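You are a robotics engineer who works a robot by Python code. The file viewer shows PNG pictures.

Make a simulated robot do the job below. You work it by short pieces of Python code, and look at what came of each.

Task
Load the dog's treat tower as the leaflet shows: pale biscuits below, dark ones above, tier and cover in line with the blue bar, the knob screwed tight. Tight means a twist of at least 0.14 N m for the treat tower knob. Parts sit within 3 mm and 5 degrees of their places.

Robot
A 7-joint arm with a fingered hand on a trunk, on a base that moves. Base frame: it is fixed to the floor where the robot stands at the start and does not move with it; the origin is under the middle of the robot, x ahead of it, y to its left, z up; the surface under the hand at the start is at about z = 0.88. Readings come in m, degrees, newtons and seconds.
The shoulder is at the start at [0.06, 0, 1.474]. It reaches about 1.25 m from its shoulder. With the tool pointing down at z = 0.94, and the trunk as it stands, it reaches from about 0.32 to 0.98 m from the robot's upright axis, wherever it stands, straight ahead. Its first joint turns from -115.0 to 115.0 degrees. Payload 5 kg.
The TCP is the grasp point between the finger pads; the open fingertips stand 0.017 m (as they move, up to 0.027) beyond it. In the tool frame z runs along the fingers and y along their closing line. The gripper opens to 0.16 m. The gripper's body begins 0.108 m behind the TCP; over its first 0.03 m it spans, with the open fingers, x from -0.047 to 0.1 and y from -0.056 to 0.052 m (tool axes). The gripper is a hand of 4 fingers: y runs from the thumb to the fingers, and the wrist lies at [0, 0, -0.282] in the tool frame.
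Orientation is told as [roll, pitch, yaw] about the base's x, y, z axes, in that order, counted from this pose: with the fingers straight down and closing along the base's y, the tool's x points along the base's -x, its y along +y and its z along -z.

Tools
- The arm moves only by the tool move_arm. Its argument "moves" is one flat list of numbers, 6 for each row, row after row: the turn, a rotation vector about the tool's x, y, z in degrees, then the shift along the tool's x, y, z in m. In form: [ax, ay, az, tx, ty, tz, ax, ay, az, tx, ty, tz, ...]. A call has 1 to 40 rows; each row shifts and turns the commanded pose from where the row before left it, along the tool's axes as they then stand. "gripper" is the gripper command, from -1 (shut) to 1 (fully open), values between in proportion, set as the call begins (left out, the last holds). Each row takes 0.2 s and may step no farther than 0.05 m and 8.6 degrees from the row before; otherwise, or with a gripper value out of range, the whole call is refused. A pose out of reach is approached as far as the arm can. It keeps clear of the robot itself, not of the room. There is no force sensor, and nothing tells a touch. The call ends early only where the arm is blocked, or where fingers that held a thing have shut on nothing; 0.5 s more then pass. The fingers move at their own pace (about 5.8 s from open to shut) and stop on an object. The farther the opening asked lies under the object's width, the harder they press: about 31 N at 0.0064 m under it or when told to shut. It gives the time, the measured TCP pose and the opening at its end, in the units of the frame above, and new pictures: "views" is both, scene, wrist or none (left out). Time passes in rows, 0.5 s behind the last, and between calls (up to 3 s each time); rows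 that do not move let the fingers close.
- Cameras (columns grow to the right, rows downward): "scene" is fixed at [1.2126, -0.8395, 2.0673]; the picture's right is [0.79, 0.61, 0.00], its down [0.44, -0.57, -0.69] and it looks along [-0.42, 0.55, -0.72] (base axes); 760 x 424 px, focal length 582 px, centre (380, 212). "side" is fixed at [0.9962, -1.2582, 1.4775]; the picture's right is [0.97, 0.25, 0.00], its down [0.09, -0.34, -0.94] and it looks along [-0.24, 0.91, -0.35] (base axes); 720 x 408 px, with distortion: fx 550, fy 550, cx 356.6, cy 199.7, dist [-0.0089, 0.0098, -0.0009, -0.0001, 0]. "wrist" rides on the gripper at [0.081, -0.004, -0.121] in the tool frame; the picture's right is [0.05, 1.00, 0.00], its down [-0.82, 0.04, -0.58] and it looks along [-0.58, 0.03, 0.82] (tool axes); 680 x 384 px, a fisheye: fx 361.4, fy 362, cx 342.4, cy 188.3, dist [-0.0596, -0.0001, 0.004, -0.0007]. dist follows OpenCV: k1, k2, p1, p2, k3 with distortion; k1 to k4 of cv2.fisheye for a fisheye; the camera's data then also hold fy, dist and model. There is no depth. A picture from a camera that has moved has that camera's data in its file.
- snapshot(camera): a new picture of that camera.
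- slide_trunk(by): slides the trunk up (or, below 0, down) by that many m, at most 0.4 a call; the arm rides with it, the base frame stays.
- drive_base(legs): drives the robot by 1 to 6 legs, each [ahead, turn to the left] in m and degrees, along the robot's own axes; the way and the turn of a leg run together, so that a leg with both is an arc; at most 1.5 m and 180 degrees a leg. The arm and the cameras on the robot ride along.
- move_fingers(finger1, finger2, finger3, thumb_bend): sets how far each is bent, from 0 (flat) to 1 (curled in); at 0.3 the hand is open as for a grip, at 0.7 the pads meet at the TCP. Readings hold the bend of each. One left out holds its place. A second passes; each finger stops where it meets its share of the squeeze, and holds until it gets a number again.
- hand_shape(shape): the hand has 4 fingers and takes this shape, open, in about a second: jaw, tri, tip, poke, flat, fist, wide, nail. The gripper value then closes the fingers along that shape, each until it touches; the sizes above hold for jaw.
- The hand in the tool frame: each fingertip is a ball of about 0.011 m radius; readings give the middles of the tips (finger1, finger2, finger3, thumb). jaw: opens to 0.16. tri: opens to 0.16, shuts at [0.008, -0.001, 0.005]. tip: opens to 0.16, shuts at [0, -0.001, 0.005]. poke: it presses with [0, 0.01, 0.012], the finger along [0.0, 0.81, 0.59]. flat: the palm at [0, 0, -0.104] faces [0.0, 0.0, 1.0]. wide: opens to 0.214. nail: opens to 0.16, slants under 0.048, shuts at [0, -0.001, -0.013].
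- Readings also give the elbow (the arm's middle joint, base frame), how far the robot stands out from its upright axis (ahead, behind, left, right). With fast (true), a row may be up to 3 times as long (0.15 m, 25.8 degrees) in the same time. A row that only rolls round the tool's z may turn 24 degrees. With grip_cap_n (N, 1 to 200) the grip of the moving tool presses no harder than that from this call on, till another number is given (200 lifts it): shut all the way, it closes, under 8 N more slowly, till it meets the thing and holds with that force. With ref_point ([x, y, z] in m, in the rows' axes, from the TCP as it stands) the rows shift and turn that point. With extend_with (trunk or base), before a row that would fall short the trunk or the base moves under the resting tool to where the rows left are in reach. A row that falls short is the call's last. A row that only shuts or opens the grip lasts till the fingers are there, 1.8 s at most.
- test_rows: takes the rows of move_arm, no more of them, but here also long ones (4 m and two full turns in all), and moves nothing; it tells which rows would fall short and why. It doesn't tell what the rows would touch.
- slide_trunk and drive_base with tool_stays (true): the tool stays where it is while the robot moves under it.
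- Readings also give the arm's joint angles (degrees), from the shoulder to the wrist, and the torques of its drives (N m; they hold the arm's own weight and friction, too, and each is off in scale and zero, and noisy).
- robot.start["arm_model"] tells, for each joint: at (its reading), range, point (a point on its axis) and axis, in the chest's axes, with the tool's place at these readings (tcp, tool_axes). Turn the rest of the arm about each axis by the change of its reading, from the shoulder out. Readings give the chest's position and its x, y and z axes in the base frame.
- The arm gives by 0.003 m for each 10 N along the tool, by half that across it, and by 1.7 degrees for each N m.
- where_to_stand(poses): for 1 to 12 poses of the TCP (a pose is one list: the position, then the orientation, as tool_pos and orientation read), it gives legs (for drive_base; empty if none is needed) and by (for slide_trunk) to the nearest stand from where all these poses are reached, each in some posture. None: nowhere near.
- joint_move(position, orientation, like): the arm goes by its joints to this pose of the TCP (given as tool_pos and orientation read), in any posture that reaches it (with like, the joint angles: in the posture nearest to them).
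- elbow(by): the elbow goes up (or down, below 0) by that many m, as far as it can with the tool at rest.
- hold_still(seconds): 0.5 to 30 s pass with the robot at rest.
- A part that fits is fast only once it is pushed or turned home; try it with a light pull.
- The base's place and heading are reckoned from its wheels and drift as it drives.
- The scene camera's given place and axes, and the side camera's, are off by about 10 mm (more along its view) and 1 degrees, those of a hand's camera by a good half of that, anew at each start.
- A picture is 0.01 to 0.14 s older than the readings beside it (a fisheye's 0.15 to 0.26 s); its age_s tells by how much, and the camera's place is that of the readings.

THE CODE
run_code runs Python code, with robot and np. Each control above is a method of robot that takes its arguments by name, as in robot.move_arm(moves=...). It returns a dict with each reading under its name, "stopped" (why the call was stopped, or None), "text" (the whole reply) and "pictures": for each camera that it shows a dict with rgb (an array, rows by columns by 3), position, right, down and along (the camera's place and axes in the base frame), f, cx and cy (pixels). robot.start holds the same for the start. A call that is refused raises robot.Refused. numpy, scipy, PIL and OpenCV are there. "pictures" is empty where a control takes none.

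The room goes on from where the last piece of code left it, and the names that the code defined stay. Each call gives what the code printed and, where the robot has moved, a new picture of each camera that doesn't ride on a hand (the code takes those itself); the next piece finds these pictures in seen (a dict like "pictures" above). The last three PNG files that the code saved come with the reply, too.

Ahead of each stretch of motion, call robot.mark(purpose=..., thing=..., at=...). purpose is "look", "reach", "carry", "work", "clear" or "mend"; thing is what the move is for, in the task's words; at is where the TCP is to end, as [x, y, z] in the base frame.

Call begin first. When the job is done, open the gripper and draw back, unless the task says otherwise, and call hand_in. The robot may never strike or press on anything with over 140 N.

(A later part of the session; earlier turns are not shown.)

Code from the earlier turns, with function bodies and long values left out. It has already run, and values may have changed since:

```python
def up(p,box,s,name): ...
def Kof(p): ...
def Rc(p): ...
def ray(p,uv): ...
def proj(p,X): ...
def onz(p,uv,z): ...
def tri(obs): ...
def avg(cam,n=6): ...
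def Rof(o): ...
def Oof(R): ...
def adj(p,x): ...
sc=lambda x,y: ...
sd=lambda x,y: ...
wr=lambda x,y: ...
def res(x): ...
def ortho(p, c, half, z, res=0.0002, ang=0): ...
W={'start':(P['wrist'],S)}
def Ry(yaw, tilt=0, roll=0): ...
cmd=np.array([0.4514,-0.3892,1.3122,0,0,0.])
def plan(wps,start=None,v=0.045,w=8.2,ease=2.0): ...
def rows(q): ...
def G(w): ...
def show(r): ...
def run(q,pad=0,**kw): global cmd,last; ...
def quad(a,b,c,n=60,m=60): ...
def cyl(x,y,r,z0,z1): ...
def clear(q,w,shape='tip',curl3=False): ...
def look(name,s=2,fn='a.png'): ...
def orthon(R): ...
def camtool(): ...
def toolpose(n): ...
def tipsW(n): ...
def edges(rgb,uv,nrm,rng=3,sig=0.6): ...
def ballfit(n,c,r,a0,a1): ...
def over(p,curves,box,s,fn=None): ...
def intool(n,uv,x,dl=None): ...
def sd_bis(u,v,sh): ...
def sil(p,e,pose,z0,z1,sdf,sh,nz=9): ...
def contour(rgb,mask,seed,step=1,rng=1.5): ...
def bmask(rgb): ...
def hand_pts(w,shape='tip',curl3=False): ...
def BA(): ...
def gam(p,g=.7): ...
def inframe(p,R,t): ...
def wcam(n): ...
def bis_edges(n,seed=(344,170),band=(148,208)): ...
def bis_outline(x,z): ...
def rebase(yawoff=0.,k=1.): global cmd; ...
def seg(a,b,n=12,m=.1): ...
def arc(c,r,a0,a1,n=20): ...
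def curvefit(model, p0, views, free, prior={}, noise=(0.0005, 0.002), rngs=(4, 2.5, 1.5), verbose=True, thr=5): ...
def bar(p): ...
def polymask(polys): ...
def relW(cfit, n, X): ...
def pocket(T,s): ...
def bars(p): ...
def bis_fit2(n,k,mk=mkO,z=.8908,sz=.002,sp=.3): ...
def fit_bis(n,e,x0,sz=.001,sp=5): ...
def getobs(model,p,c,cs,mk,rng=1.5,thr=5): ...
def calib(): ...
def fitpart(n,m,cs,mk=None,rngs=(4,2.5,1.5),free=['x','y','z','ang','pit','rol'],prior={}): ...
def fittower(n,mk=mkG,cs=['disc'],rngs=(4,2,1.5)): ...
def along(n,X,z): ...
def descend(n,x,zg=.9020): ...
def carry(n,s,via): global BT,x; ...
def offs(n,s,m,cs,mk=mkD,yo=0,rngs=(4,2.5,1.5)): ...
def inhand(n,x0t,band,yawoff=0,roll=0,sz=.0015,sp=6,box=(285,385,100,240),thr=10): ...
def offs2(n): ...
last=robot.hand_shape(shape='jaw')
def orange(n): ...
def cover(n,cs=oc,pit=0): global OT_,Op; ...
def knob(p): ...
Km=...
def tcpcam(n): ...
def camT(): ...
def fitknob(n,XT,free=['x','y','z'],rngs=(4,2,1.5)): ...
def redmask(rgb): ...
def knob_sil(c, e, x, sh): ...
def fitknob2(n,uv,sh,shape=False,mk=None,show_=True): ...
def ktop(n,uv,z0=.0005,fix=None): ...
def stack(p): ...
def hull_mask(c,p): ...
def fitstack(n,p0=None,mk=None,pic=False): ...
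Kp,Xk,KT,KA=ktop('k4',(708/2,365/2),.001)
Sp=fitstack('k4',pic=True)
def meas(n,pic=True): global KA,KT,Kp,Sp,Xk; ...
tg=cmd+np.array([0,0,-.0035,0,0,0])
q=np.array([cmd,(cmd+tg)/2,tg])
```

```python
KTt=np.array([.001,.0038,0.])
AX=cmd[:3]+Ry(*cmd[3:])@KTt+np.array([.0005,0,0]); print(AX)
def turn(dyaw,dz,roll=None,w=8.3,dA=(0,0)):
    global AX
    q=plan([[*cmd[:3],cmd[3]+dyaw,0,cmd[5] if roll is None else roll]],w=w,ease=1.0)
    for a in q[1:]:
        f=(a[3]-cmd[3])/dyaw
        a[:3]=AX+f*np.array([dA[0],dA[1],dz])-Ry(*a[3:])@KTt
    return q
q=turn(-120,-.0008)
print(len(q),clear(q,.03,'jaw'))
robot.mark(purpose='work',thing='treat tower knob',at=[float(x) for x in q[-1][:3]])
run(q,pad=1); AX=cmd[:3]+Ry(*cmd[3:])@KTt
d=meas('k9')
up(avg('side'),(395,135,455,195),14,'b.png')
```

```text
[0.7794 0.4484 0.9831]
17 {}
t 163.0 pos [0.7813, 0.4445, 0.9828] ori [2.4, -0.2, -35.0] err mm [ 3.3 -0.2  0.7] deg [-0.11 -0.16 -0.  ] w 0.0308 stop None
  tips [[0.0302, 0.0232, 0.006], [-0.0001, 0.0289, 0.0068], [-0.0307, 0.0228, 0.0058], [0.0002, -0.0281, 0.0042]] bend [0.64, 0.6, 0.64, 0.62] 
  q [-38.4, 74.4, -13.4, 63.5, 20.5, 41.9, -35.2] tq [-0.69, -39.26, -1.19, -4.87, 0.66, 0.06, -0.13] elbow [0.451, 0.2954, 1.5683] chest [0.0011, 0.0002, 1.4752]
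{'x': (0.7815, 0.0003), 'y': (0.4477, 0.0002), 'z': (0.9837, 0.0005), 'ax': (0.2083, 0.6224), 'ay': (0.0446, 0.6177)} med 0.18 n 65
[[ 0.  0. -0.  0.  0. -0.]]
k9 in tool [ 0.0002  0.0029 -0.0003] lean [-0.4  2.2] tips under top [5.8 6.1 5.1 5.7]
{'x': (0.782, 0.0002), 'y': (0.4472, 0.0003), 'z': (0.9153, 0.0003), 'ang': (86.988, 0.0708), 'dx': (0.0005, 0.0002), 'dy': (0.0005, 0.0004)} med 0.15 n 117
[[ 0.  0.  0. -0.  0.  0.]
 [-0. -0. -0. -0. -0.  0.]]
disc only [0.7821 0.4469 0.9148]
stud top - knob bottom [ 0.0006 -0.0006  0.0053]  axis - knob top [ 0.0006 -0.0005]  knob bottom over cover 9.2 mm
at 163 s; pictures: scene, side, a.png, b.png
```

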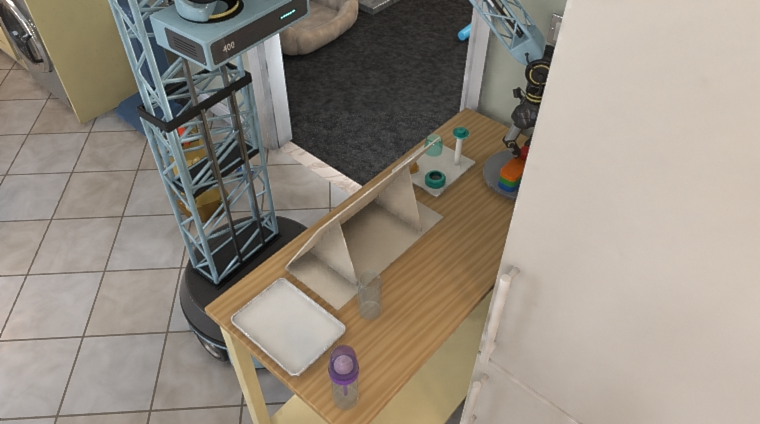

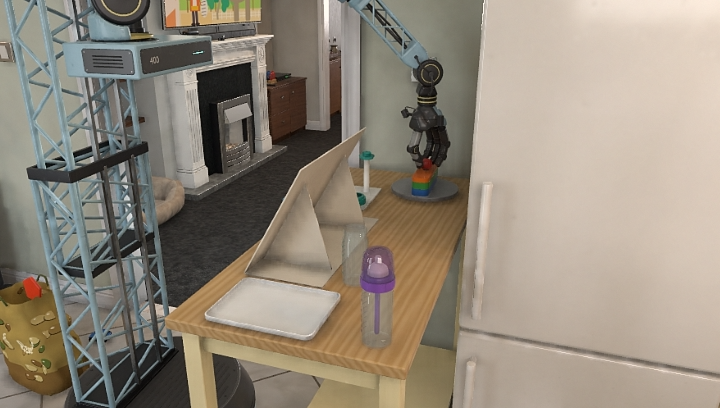

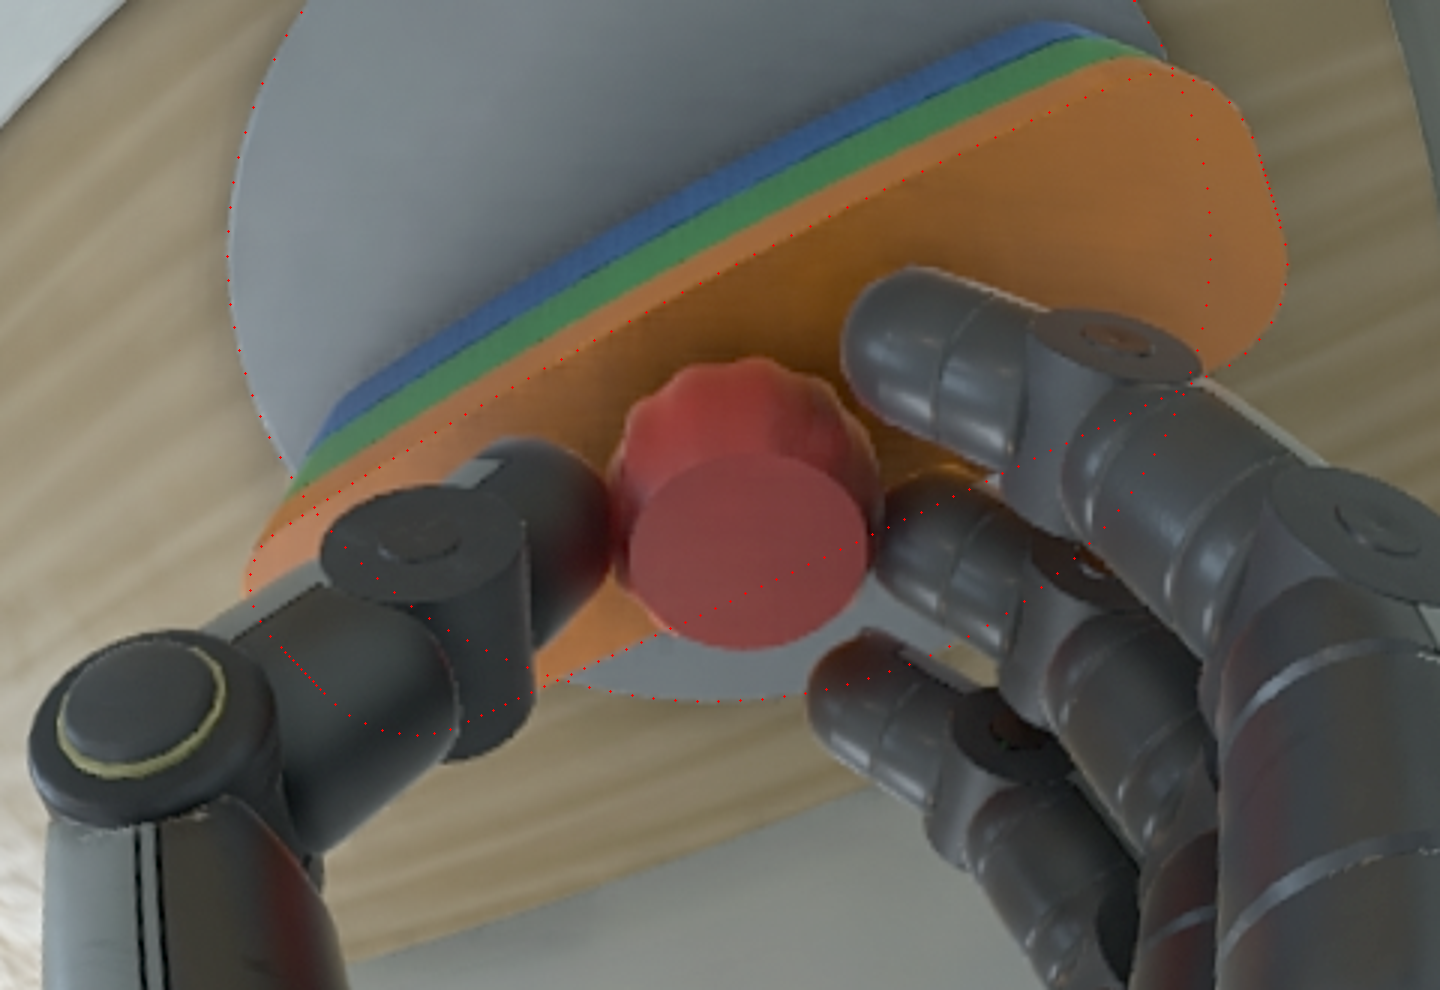

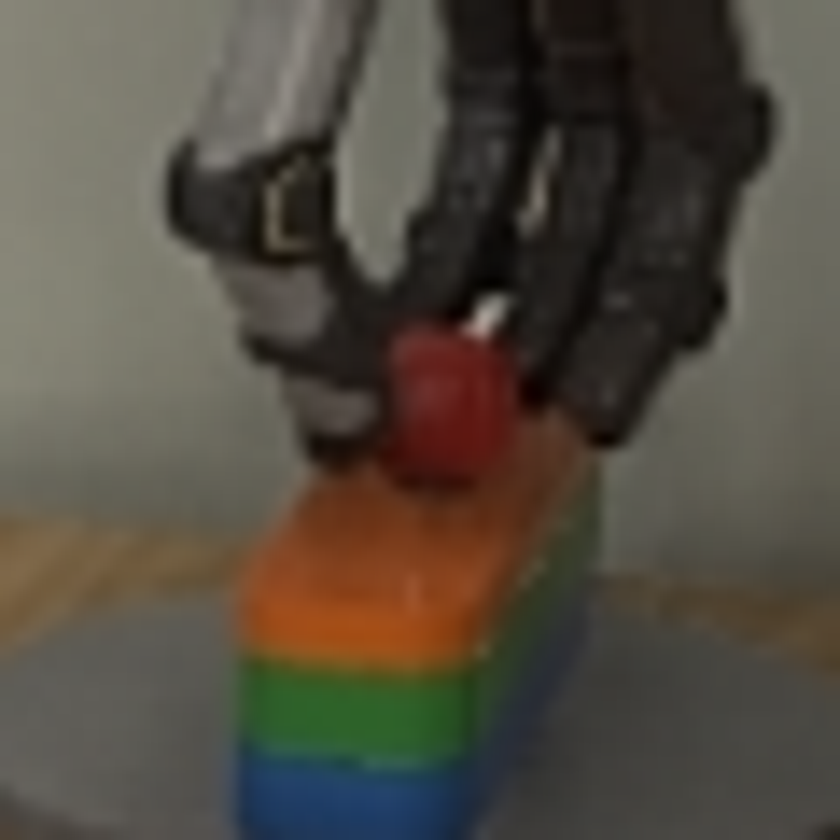

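```python
SD={'k9':avg('side')}
q=turn(-130,-.0009,dA=(.0018,-.0004))
robot.mark(purpose='work',thing='treat tower knob',at=[float(x) for x in q[-1][:3]])
run(q,pad=1); AX=cmd[:3]+Ry(*cmd[3:])@KTt
d=meas('k10'); SD['k10']=avg('side')
up(SD['k10'],(395,135,455,195),14,'b.png')
```

```text
t 167.2 pos [0.7813, 0.4519, 0.9821] ori [2.5, -0.1, -164.9] err mm [2.  0.5 0.9] deg [-0.12  0.07  0.1 ] w 0.0299 stop None
  tips [[0.0301, 0.0218, 0.0045], [-0.0006, 0.031, 0.0067], [-0.0293, 0.0211, 0.0047], [0.0, -0.0273, 0.0039]] bend [0.65, 0.6, 0.65, 0.63] 
  q [-51.0, 82.3, -40.0, 58.6, 48.3, 54.5, 85.6] tq [-0.75, -39.28, -7.49, -3.74, 0.52, -0.63, -0.06] elbow [0.3968, 0.3713, 1.5077] chest [-0.0009, 0.0002, 1.472]
{'x': (0.7852, 0.0004), 'y': (0.4496, 0.0002), 'z': (0.9932, 0.0006), 'ax': (-5.1126, 0.895), 'ay': (-6.8797, 0.6296)} med 0.31 n 51
[[ 0.  0. -0.  0.  0. -0.]]
k10 in tool [ 0.004   0.0027 -0.0108] lean [-5.3 -4.2] tips under top [18.9 19.  13.6 12. ]
{'x': (0.7793, 0.0002), 'y': (0.4457, 0.0002), 'z': (0.9159, 0.0002), 'ang': (87.0212, 0.1424), 'dx': (-0.0005, 0.0002), 'dy': (0.0001, 0.0002)} med 0.15 n 101
[[-0.  0.  0. -0. -0. -0.]
 [ 0. -0. -0. -0. -0. -0.]]
disc only [0.7794 0.4457 0.9159]
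stud top - knob bottom [-0.0089 -0.0017 -0.0039]  axis - knob top [-0.0059 -0.0039]  knob bottom over cover 18.3 mm
at 167 s; pictures: scene, side, a.png, b.png
```

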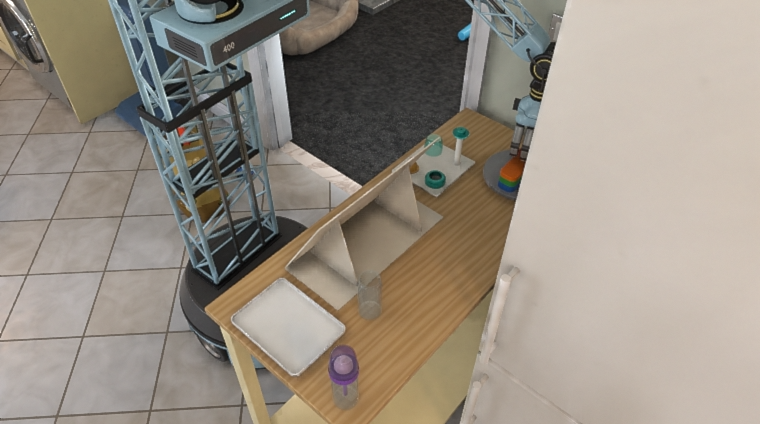

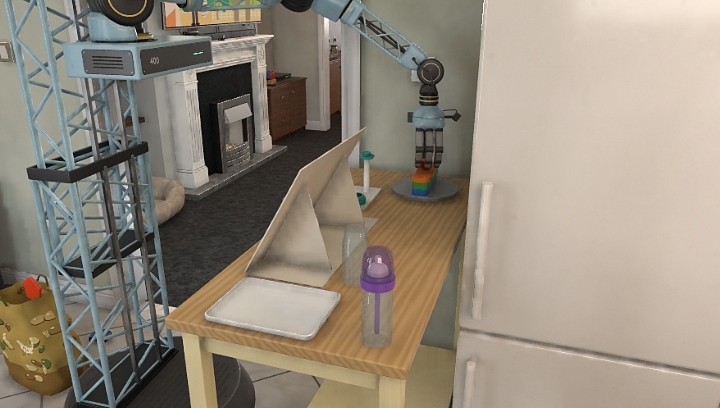

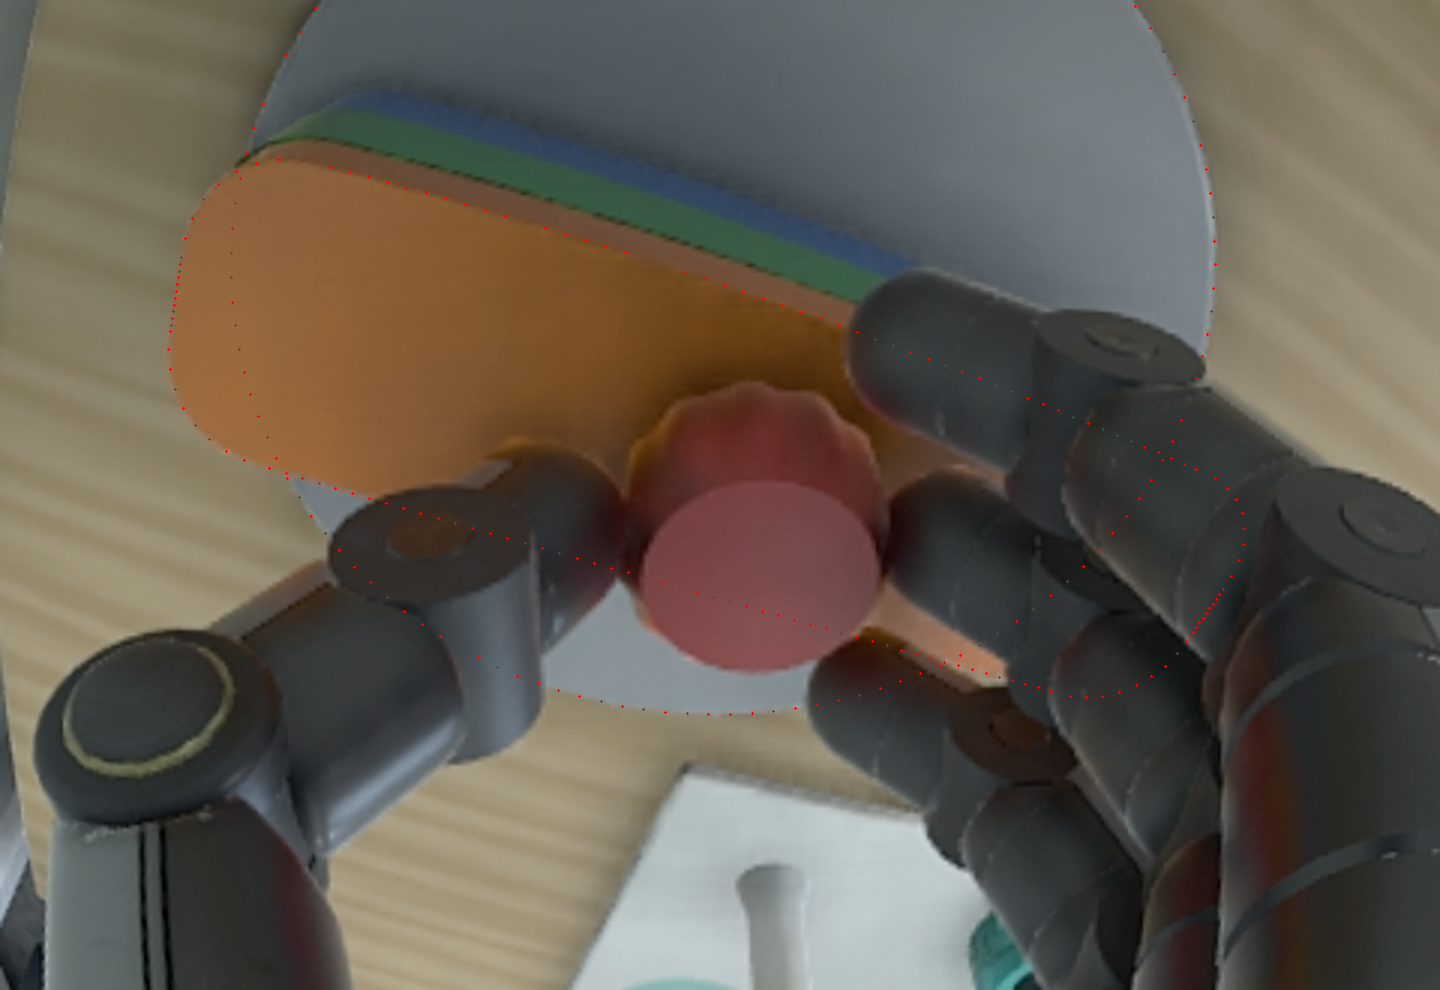

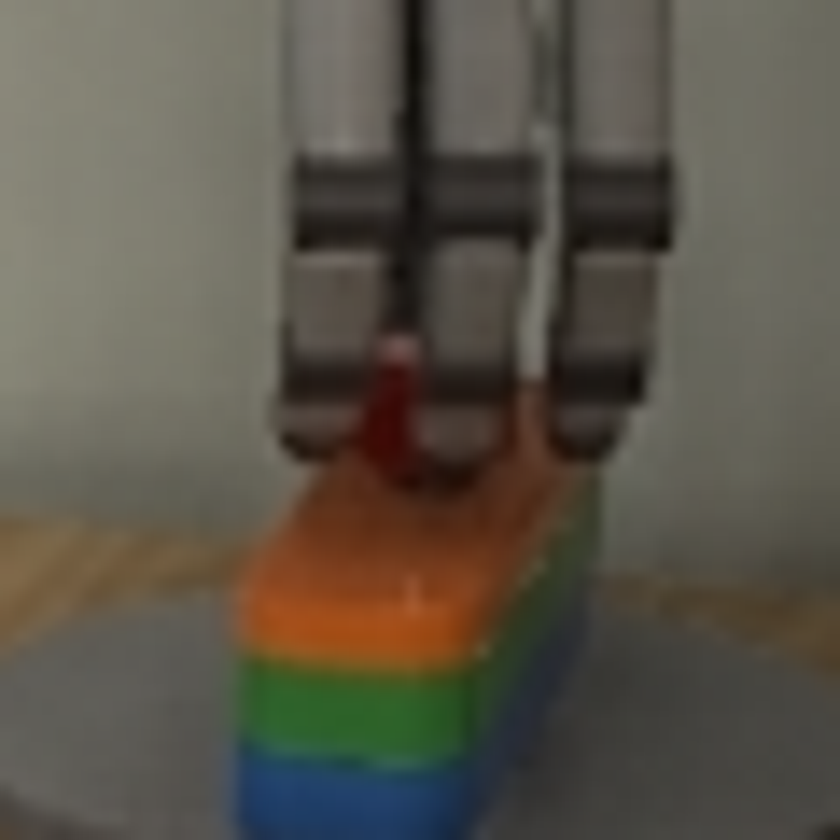

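```python
print(Km)
KT=np.array([-.003,.0043,0.])
d=meas('k10')
c=wcam('k10'); 
up(gam(W['k10'][0]) if False else W['k10'][0],(290,100,420,240),8,'b.png')
```

```text
{'x': np.float64(0.845408688049649), 'y': np.float64(0.19331086890381471), 'z': np.float64(0.9020997726527429), 'rt': np.float64(0.016080206715578686), 'r': np.float64(0.017223381988455206), 'h': np.float64(0.024788772881806614)}
{'x': (0.7793, 0.0003), 'y': (0.4456, 0.0002), 'z': (0.9845, 0.0005), 'ax': (-0.6947, 0.5968), 'ay': (-1.0743, 0.596)} med 0.12 n 66
[[ 0. -0.  0.  0.  0. -0.]]
k10 in tool [-0.0028  0.0047 -0.002 ] lean [-0.8  1.6] tips under top [6.5 7.9 5.8 6.8]
{'x': (0.7793, 0.0002), 'y': (0.4457, 0.0002), 'z': (0.9159, 0.0002), 'ang': (87.0329, 0.1451), 'dx': (-0.0005, 0.0002), 'dy': (0.0001, 0.0002)} med 0.16 n 100
[[-0. -0.  0. -0. -0. -0.]
 [ 0.  0. -0. -0. -0. -0.]]
disc only [0.7794 0.4458 0.916 ]
stud top - knob bottom [-0.0004  0.0004  0.0051]  axis - knob top [0.     0.0001]  knob bottom over cover 9.3 mm
at 167 s; pictures: a.png, b.png
```

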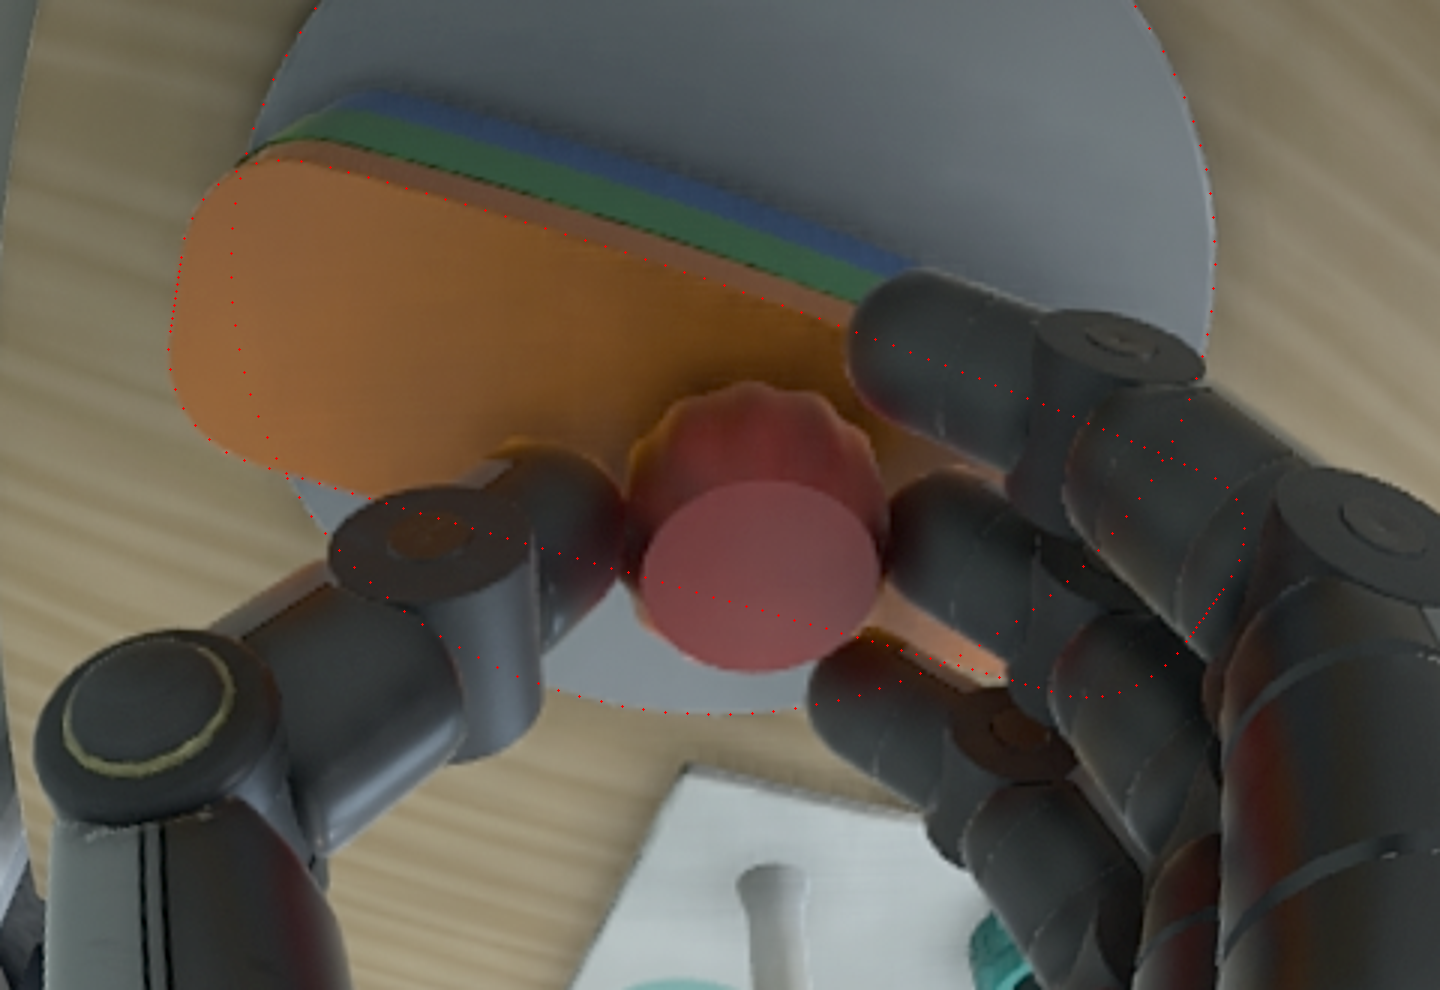

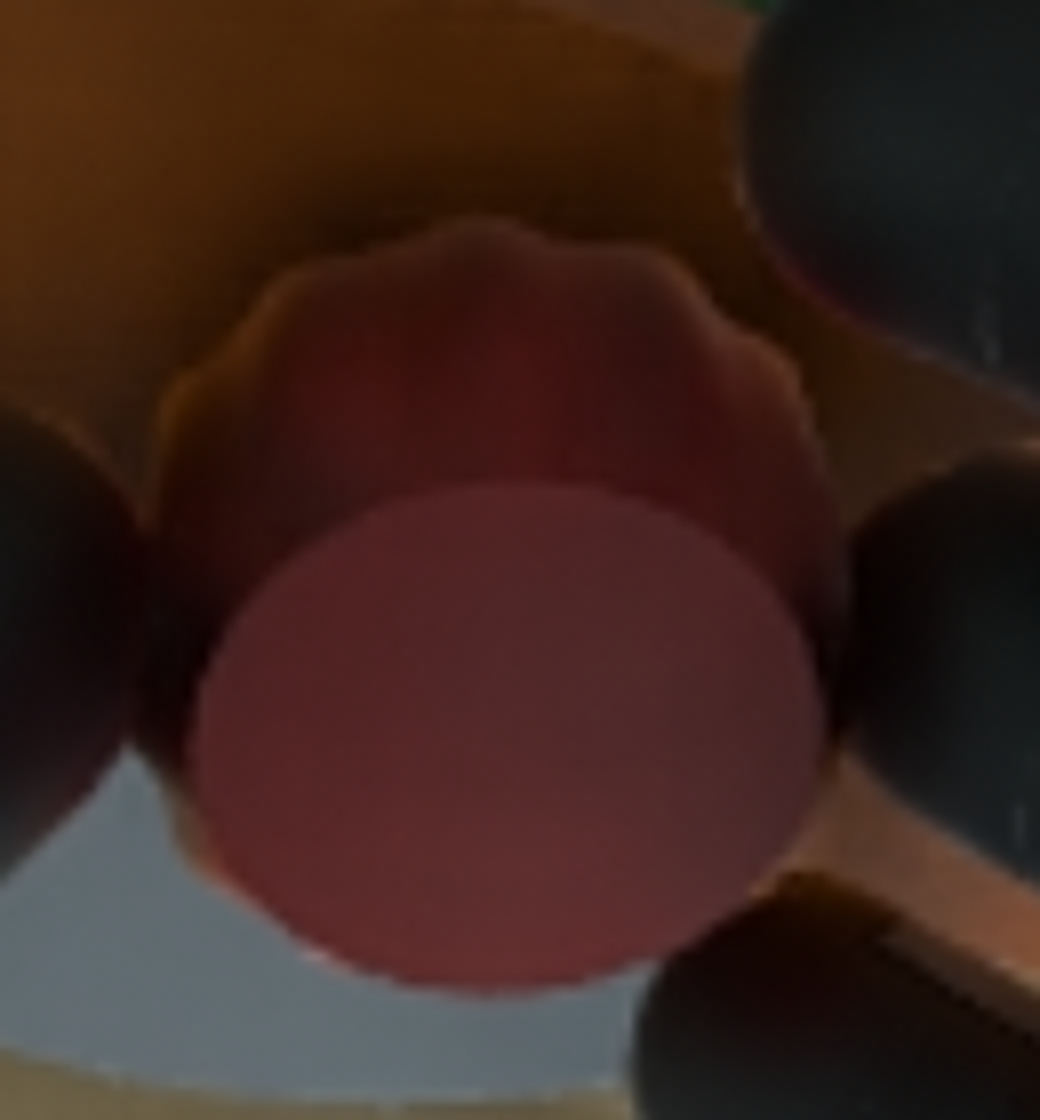

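```python
print(last["joints allow a turn about the tool's z of"])
for dy in (-85,-100,-110):
    q=turn(dy,-.0003,dA=(-.0015,-.0003))
    print(dy,robot.test_rows(moves=rows(q))['text'],clear(q,.03,'jaw'))
```

```text
[90.0, -300.0]
-85 every row is in reach
fingertips at the last pose, as now bent (base frame): [[0.775, 0.416, 0.977], [0.755, 0.44, 0.975], [0.754, 0.472, 0.977], [0.81, 0.46, 0.976]] {}
-100 would fall short: row 14 (row 14: joint 7 at its end (1 is at the shoulder); short by 0.0 m and 3.0 degrees; another posture of the arm reaches the last pose; with extend_with the robot looks for a place from which the rows are in reach)
fingertips at the last pose, as now bent (base frame): [[0.766, 0.418, 0.977], [0.754, 0.447, 0.975], [0.761, 0.478, 0.977], [0.812, 0.452, 0.976]] {}
-110 would fall short: row 14, 15 (row 14: joint 7 at its end (1 is at the shoulder); short by 0.0 m and 8.0 degrees; another posture of the arm reaches the last pose; with extend_with the robot looks for a place from which the rows are in reach)
fingertips at the last pose, as now bent (base frame): [[0.761, 0.421, 0.977], [0.754, 0.452, 0.975], [0.767, 0.481, 0.977], [0.812, 0.447, 0.976]] {}
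at 167 s; pictures: scene, side
```

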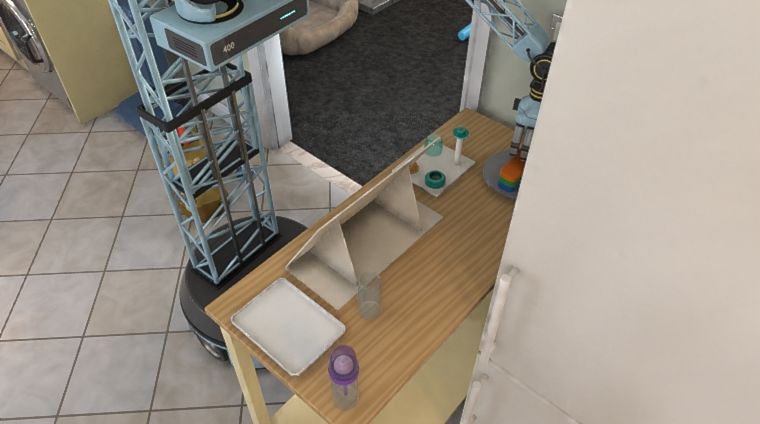

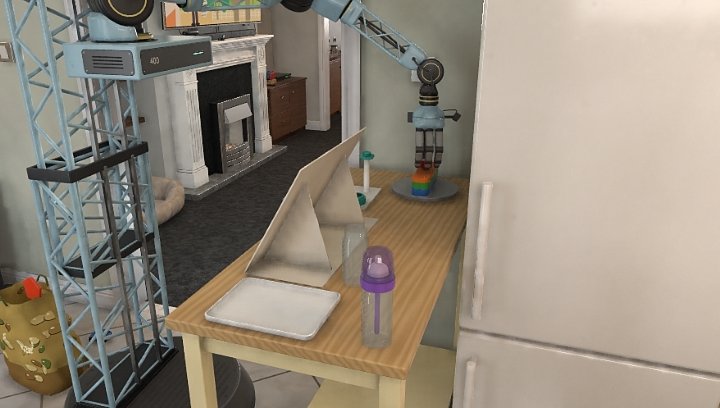

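```python
q=turn(-85,-.0003,dA=(-.0015,-.0003))
robot.mark(purpose='work',thing='treat tower knob',at=[float(x) for x in q[-1][:3]])
run(q,pad=1); AX=cmd[:3]+Ry(*cmd[3:])@KTt
def meas2(n,pic=True,new=True):
    global Kp,Xk,KT,KA,Sp
    if new: look(n); SD[n]=avg('side')
    R_,_=toolpose(n)
    Sp=fitstack(n,dict(Sp,dx=0,dy=0),pic=pic)
    X0=np.array([Sp['x'],Sp['y'],Sp['z']+.0348+.0245+KH]); t=tcpcam(n)
    Kp,Xk,KT,KA=ktop(n,proj(wcam(n),X0),X0[2]-t[2])
    p,_=curvefit(knob,dict(Kp),{n:(wcam(n),['top'],None)},['x','y','z'],prior={'x':(Sp['x'],1e-5),'y':(Sp['y'],1e-5)},rngs=(3,2,1.5),noise=(1e-6,1e-6),thr=3,verbose=False)
    print(' axis - knob top',np.array([Sp['x'],Sp['y']])-Xk[:2],' bottom over cover free %.1f, on axis %.1f mm'%((Xk[2]-Sp['z']-.0593)*1000,(p['z']-Sp['z']-.0593)*1000))
KH=.0085
meas2('k11')
up(SD['k11'],(395,135,455,195),14,'b.png')
```

```text
t 170.5 pos [0.7845, 0.4492, 0.9816] ori [2.5, 0.1, 109.8] err mm [ 1.6 -0.7  0.7] deg [-0.13  0.06 -0.2 ] w 0.0295 stop None
  tips [[0.0302, 0.0245, 0.0062], [-0.0003, 0.0324, 0.0078], [-0.03, 0.0255, 0.0065], [0.0, -0.0273, 0.0039]] bend [0.64, 0.59, 0.63, 0.63] 
  q [-52.2, 86.7, -49.8, 55.4, 60.7, 62.7, 166.4] tq [1.38, -40.09, -9.88, -4.41, 0.9, -1.48, -0.07] elbow [0.3917, 0.3757, 1.4742] chest [-0.0011, 0.0001, 1.4716]
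{'x': (0.7783, 0.0002), 'y': (0.4482, 0.0003), 'z': (0.917, 0.0002), 'ang': (86.9359, 0.0796), 'dx': (0.0017, 0.0002), 'dy': (-0.0012, 0.0005)} med 0.48 n 119
[[-0.  0. -0. -0. -0. -0.]
 [ 0. -0.  0.  0. -0. -0.]]
disc only [0.7788 0.4478 0.9153]
{'x': (0.7791, 0.0002), 'y': (0.4473, 0.0004), 'z': (0.985, 0.0006), 'ax': (-2.6182, 0.6473), 'ay': (3.0404, 0.6545)} med 0.26 n 64
[[ 0. -0.  0.  0. -0.  0.]]
k11 in tool [-0.0006  0.0052 -0.0032] lean [-1.4 -1.2] tips under top [10.6 11.6  9.5  6.4]
 axis - knob top [-0.0008  0.0009]  bottom over cover free 8.8, on axis 7.1 mm
at 170 s; pictures: scene, side, a.png, b.png
```

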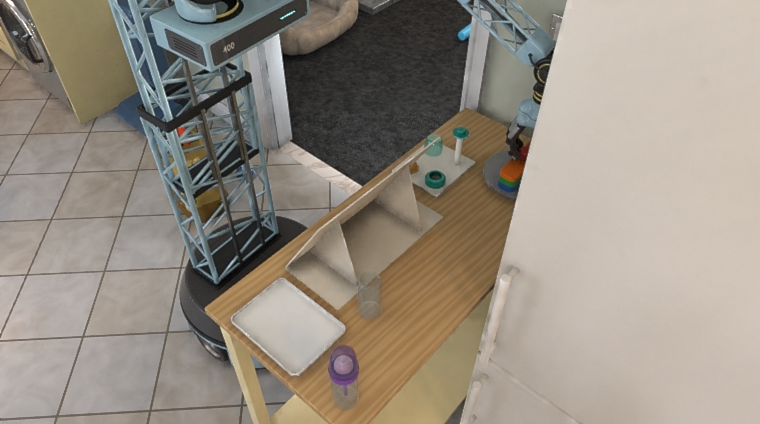

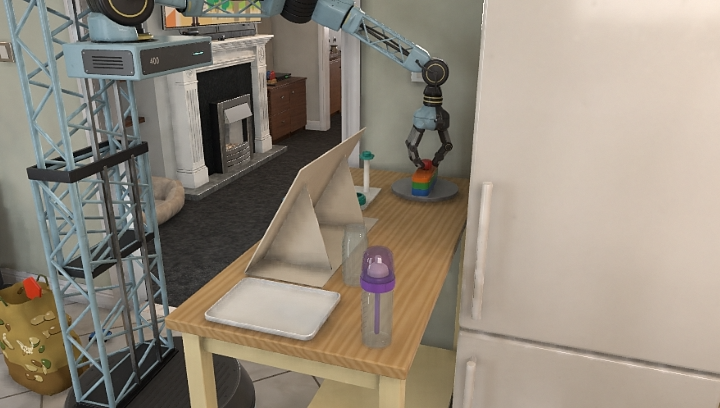

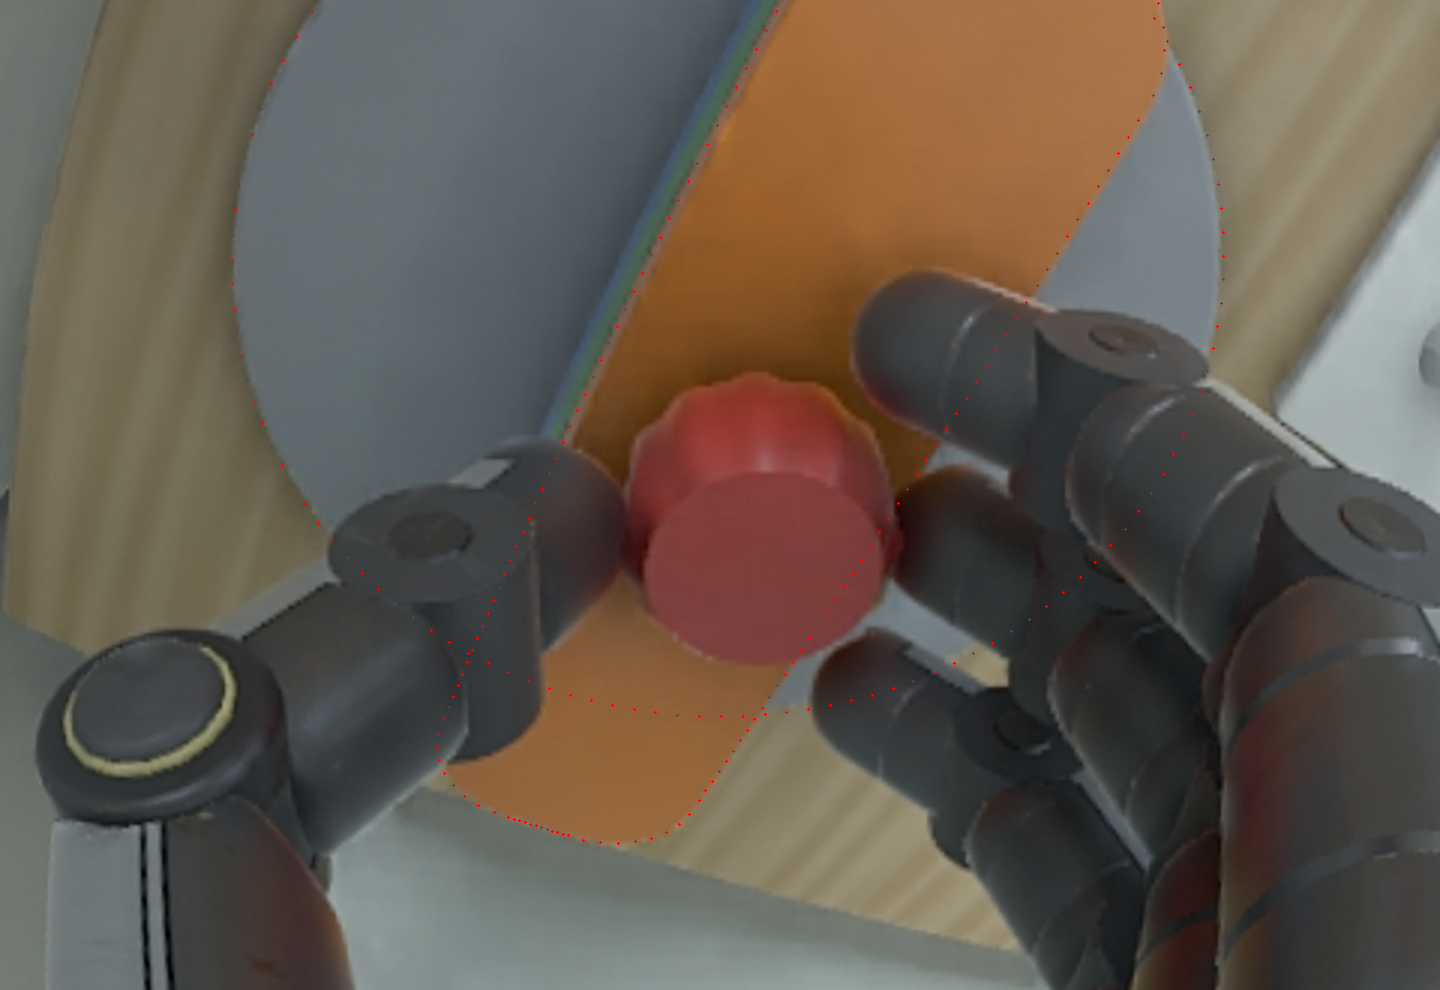

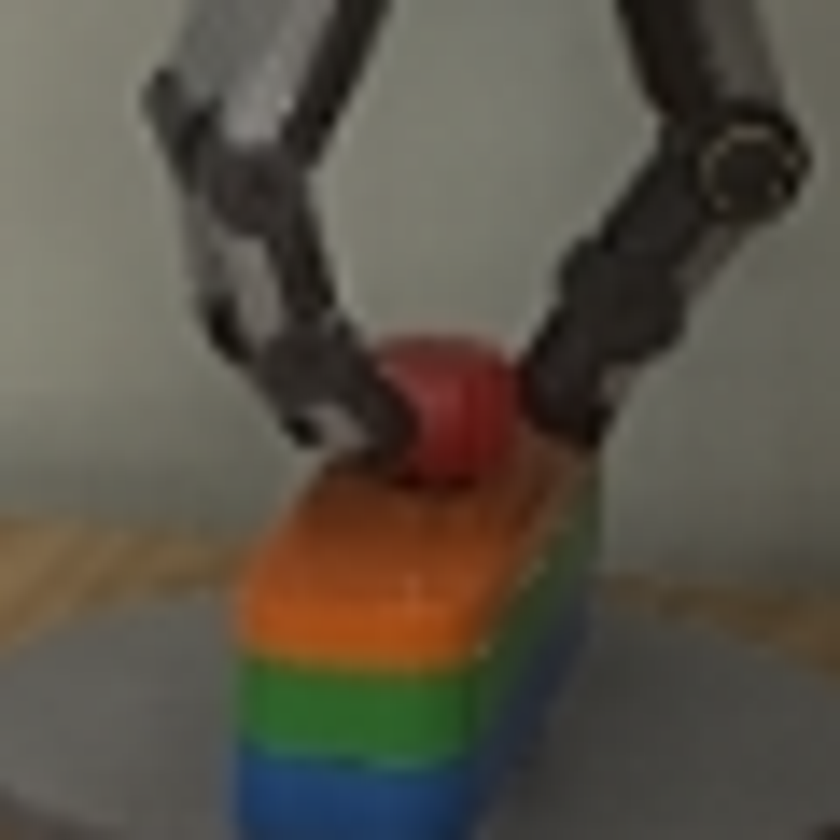

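```python
KTt=np.array([.0005,.003,0.]); A0=np.array([.7792,.4478,.9820])
def pose(yaw,z): 
    return np.r_[np.array([A0[0],A0[1],z])-Ry(yaw)@KTt,yaw,0,0]
p1=pose(-244,.9815); p1[5]=-1.0; p1[:2]=(p1[:2]+cmd[:2])/2
p2=pose(-236,.982)
ys=-236+np.cumsum([16]+[23.5]*13+[10]); print(ys)
q=np.array([cmd,cmd,p1,p2]+[pose(y,.982) for y in ys])
print(q[:5]); print(clear(q,.054,'jaw'))
def rrows(q):
    qq=np.array(q,float)
    for a in qq: a[:3]=a[:3]+Ry(*a[3:])@KTt
    m=np.array(rows(qq)); m[np.abs(m)<1e-9]=0
    return [float(x) for x in m]
print(np.array(rrows(q)).reshape(-1,6))
print(robot.test_rows(moves=rows(q))['text'])
```

```text
[-220.  -196.5 -173.  -149.5 -126.  -102.5  -79.   -55.5  -32.    -8.5   15.    38.5   62.    85.5   95.5]
[[   0.7829    0.4499    0.9809 -250.        0.       -2.4   ]
 [   0.7829    0.4499    0.9809 -250.        0.       -2.4   ]
 [   0.7823    0.4497    0.9815 -244.        0.       -1.    ]
 [   0.7814    0.4499    0.982  -236.        0.        0.    ]
 [   0.7807    0.4504    0.982  -220.        0.        0.    ]]
{}
[[  0.       0.       0.       0.       0.       0.    ]
 [  1.3987   0.178   -5.9975   0.0003   0.0006  -0.0005]
 [  0.9984   0.0698  -7.9998  -0.0001   0.0007  -0.0004]
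 [  0.       0.     -16.       0.       0.       0.    ]
 [  0.       0.     -23.5      0.       0.       0.    ]
 [  0.       0.     -23.5      0.       0.       0.    ]
 [  0.       0.     -23.5      0.       0.       0.    ]
 [  0.       0.     -23.5      0.       0.       0.    ]
 [  0.       0.     -23.5      0.       0.       0.    ]
 [  0.       0.     -23.5      0.       0.       0.    ]
 [  0.       0.     -23.5      0.       0.       0.    ]
 [  0.       0.     -23.5      0.       0.       0.    ]
 [  0.       0.     -23.5      0.       0.       0.    ]
 [  0.       0.     -23.5      0.       0.       0.    ]
 [  0.       0.     -23.5      0.       0.       0.    ]
 [  0.       0.     -23.5      0.       0.       0.    ]
 [  0.       0.     -23.5      0.       0.       0.    ]
 [  0.       0.     -10.       0.       0.       0.    ]]
every row is in reach
fingertips at the last pose, as now bent (base frame): [[0.763, 0.417, 0.976], [0.752, 0.446, 0.974], [0.756, 0.477, 0.976], [0.811, 0.452, 0.978]]
at 170 s; pictures: scene, side
```

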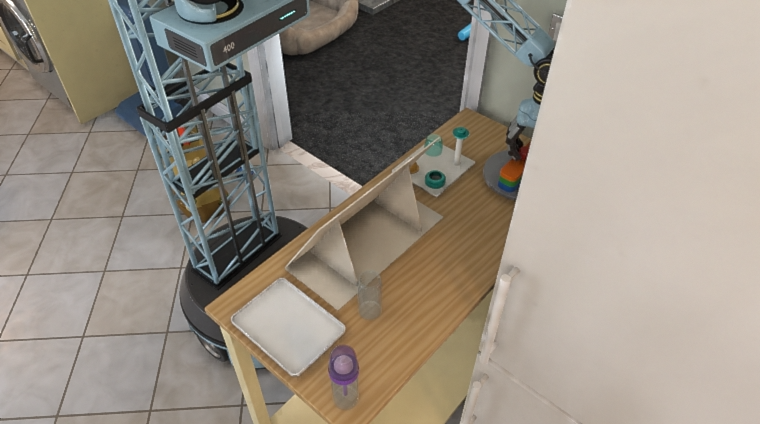

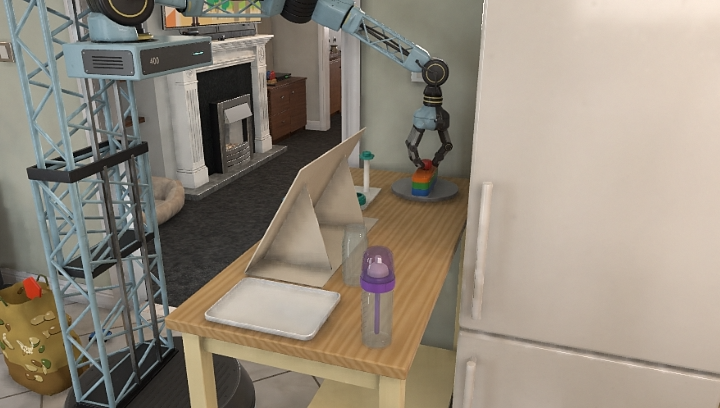

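```python
def rrun(q,pad=0,**kw):
    global cmd,last
    last=robot.move_arm(moves=rrows(q)+[0.]*(6*pad),ref_point=[float(x) for x in KTt],**kw)
    if last['stopped']: print('STOPPED',last['text'])
    cmd=np.array(q[-1]); show(last); return last
robot.mark(purpose='reach',thing='treat tower knob',at=[float(x) for x in q[-1][:3]])
run(q[:2],gripper=G(.058))
if last['width']>.05:
    rrun(q[1:],pad=1)
    meas2('k12')
    up(SD['k12'],(395,135,455,195),14,'b.png')
    print(last["joints allow a turn about the tool's z of"])
```

```text
t 172.0 pos [0.786, 0.4512, 0.9808] ori [2.4, 0.0, 109.9] err mm [ 3.1  1.3 -0.1] deg [ 0.  -0.  -0.1] w 0.0573 stop None
  tips [[0.031, 0.039, 0.0058], [0.0003, 0.0399, 0.0065], [-0.0307, 0.0391, 0.0054], [0.0002, -0.041, 0.0035]] bend [0.56, 0.55, 0.56, 0.56] 
  q [-52.3, 86.6, -49.7, 55.4, 60.8, 62.5, 166.3] tq [3.16, -40.36, -10.57, -2.27, -0.12, -0.07, -0.1] elbow [0.3917, 0.3757, 1.4742] chest [-0.0005, 0.0006, 1.4716]
t 176.3 pos [0.7848, 0.4497, 0.9829] ori [-0.2, 0.0, 95.4] err mm [2.7 1.1 0.9] deg [ 0.02 -0.2  -0.1 ] w 0.0574 stop None
  tips [[0.0299, 0.0397, 0.0063], [0.0003, 0.0399, 0.0065], [-0.0304, 0.0408, 0.0054], [0.0002, -0.041, 0.0035]] bend [0.56, 0.55, 0.55, 0.56] 
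  q [-18.2, 78.8, 28.8, 59.3, -38.2, 50.1, -134.4] tq [2.5, -40.98, 6.61, -5.17, -0.08, -0.35, -0.14] elbow [0.5265, 0.1734, 1.5331] chest [-0.0005, 0.0004, 1.4722]
{'x': (0.7801, 0.0001), 'y': (0.4494, 0.0003), 'z': (0.9166, 0.0002), 'ang': (87.4982, 0.0771), 'dx': (0.0002, 0.0001), 'dy': (0.0005, 0.0004)} med 0.15 n 113
[[-0.  0. -0. -0. -0. -0.]
 [ 0. -0.  0.  0.  0.  0.]]
disc only [0.7802 0.4492 0.9164]
{'x': (0.7798, 0.0001), 'y': (0.4494, 0.0003), 'z': (0.9835, 0.0005), 'ax': (-0.2931, 0.6235), 'ay': (-0.4551, 0.6164)} med 0.13 n 65
[[ 0.  0. -0.  0.  0. -0.]]
k12 in tool [-0.0005  0.0047 -0.0009] lean [-0.4  0.2] tips under top [7.3 7.3 6.  4.6]
 axis - knob top [0.0003 0.    ]  bottom over cover free 7.6, on axis 7.7 mm
[350.0, -40.0]
at 176 s; pictures: scene, side, a.png, b.png
```

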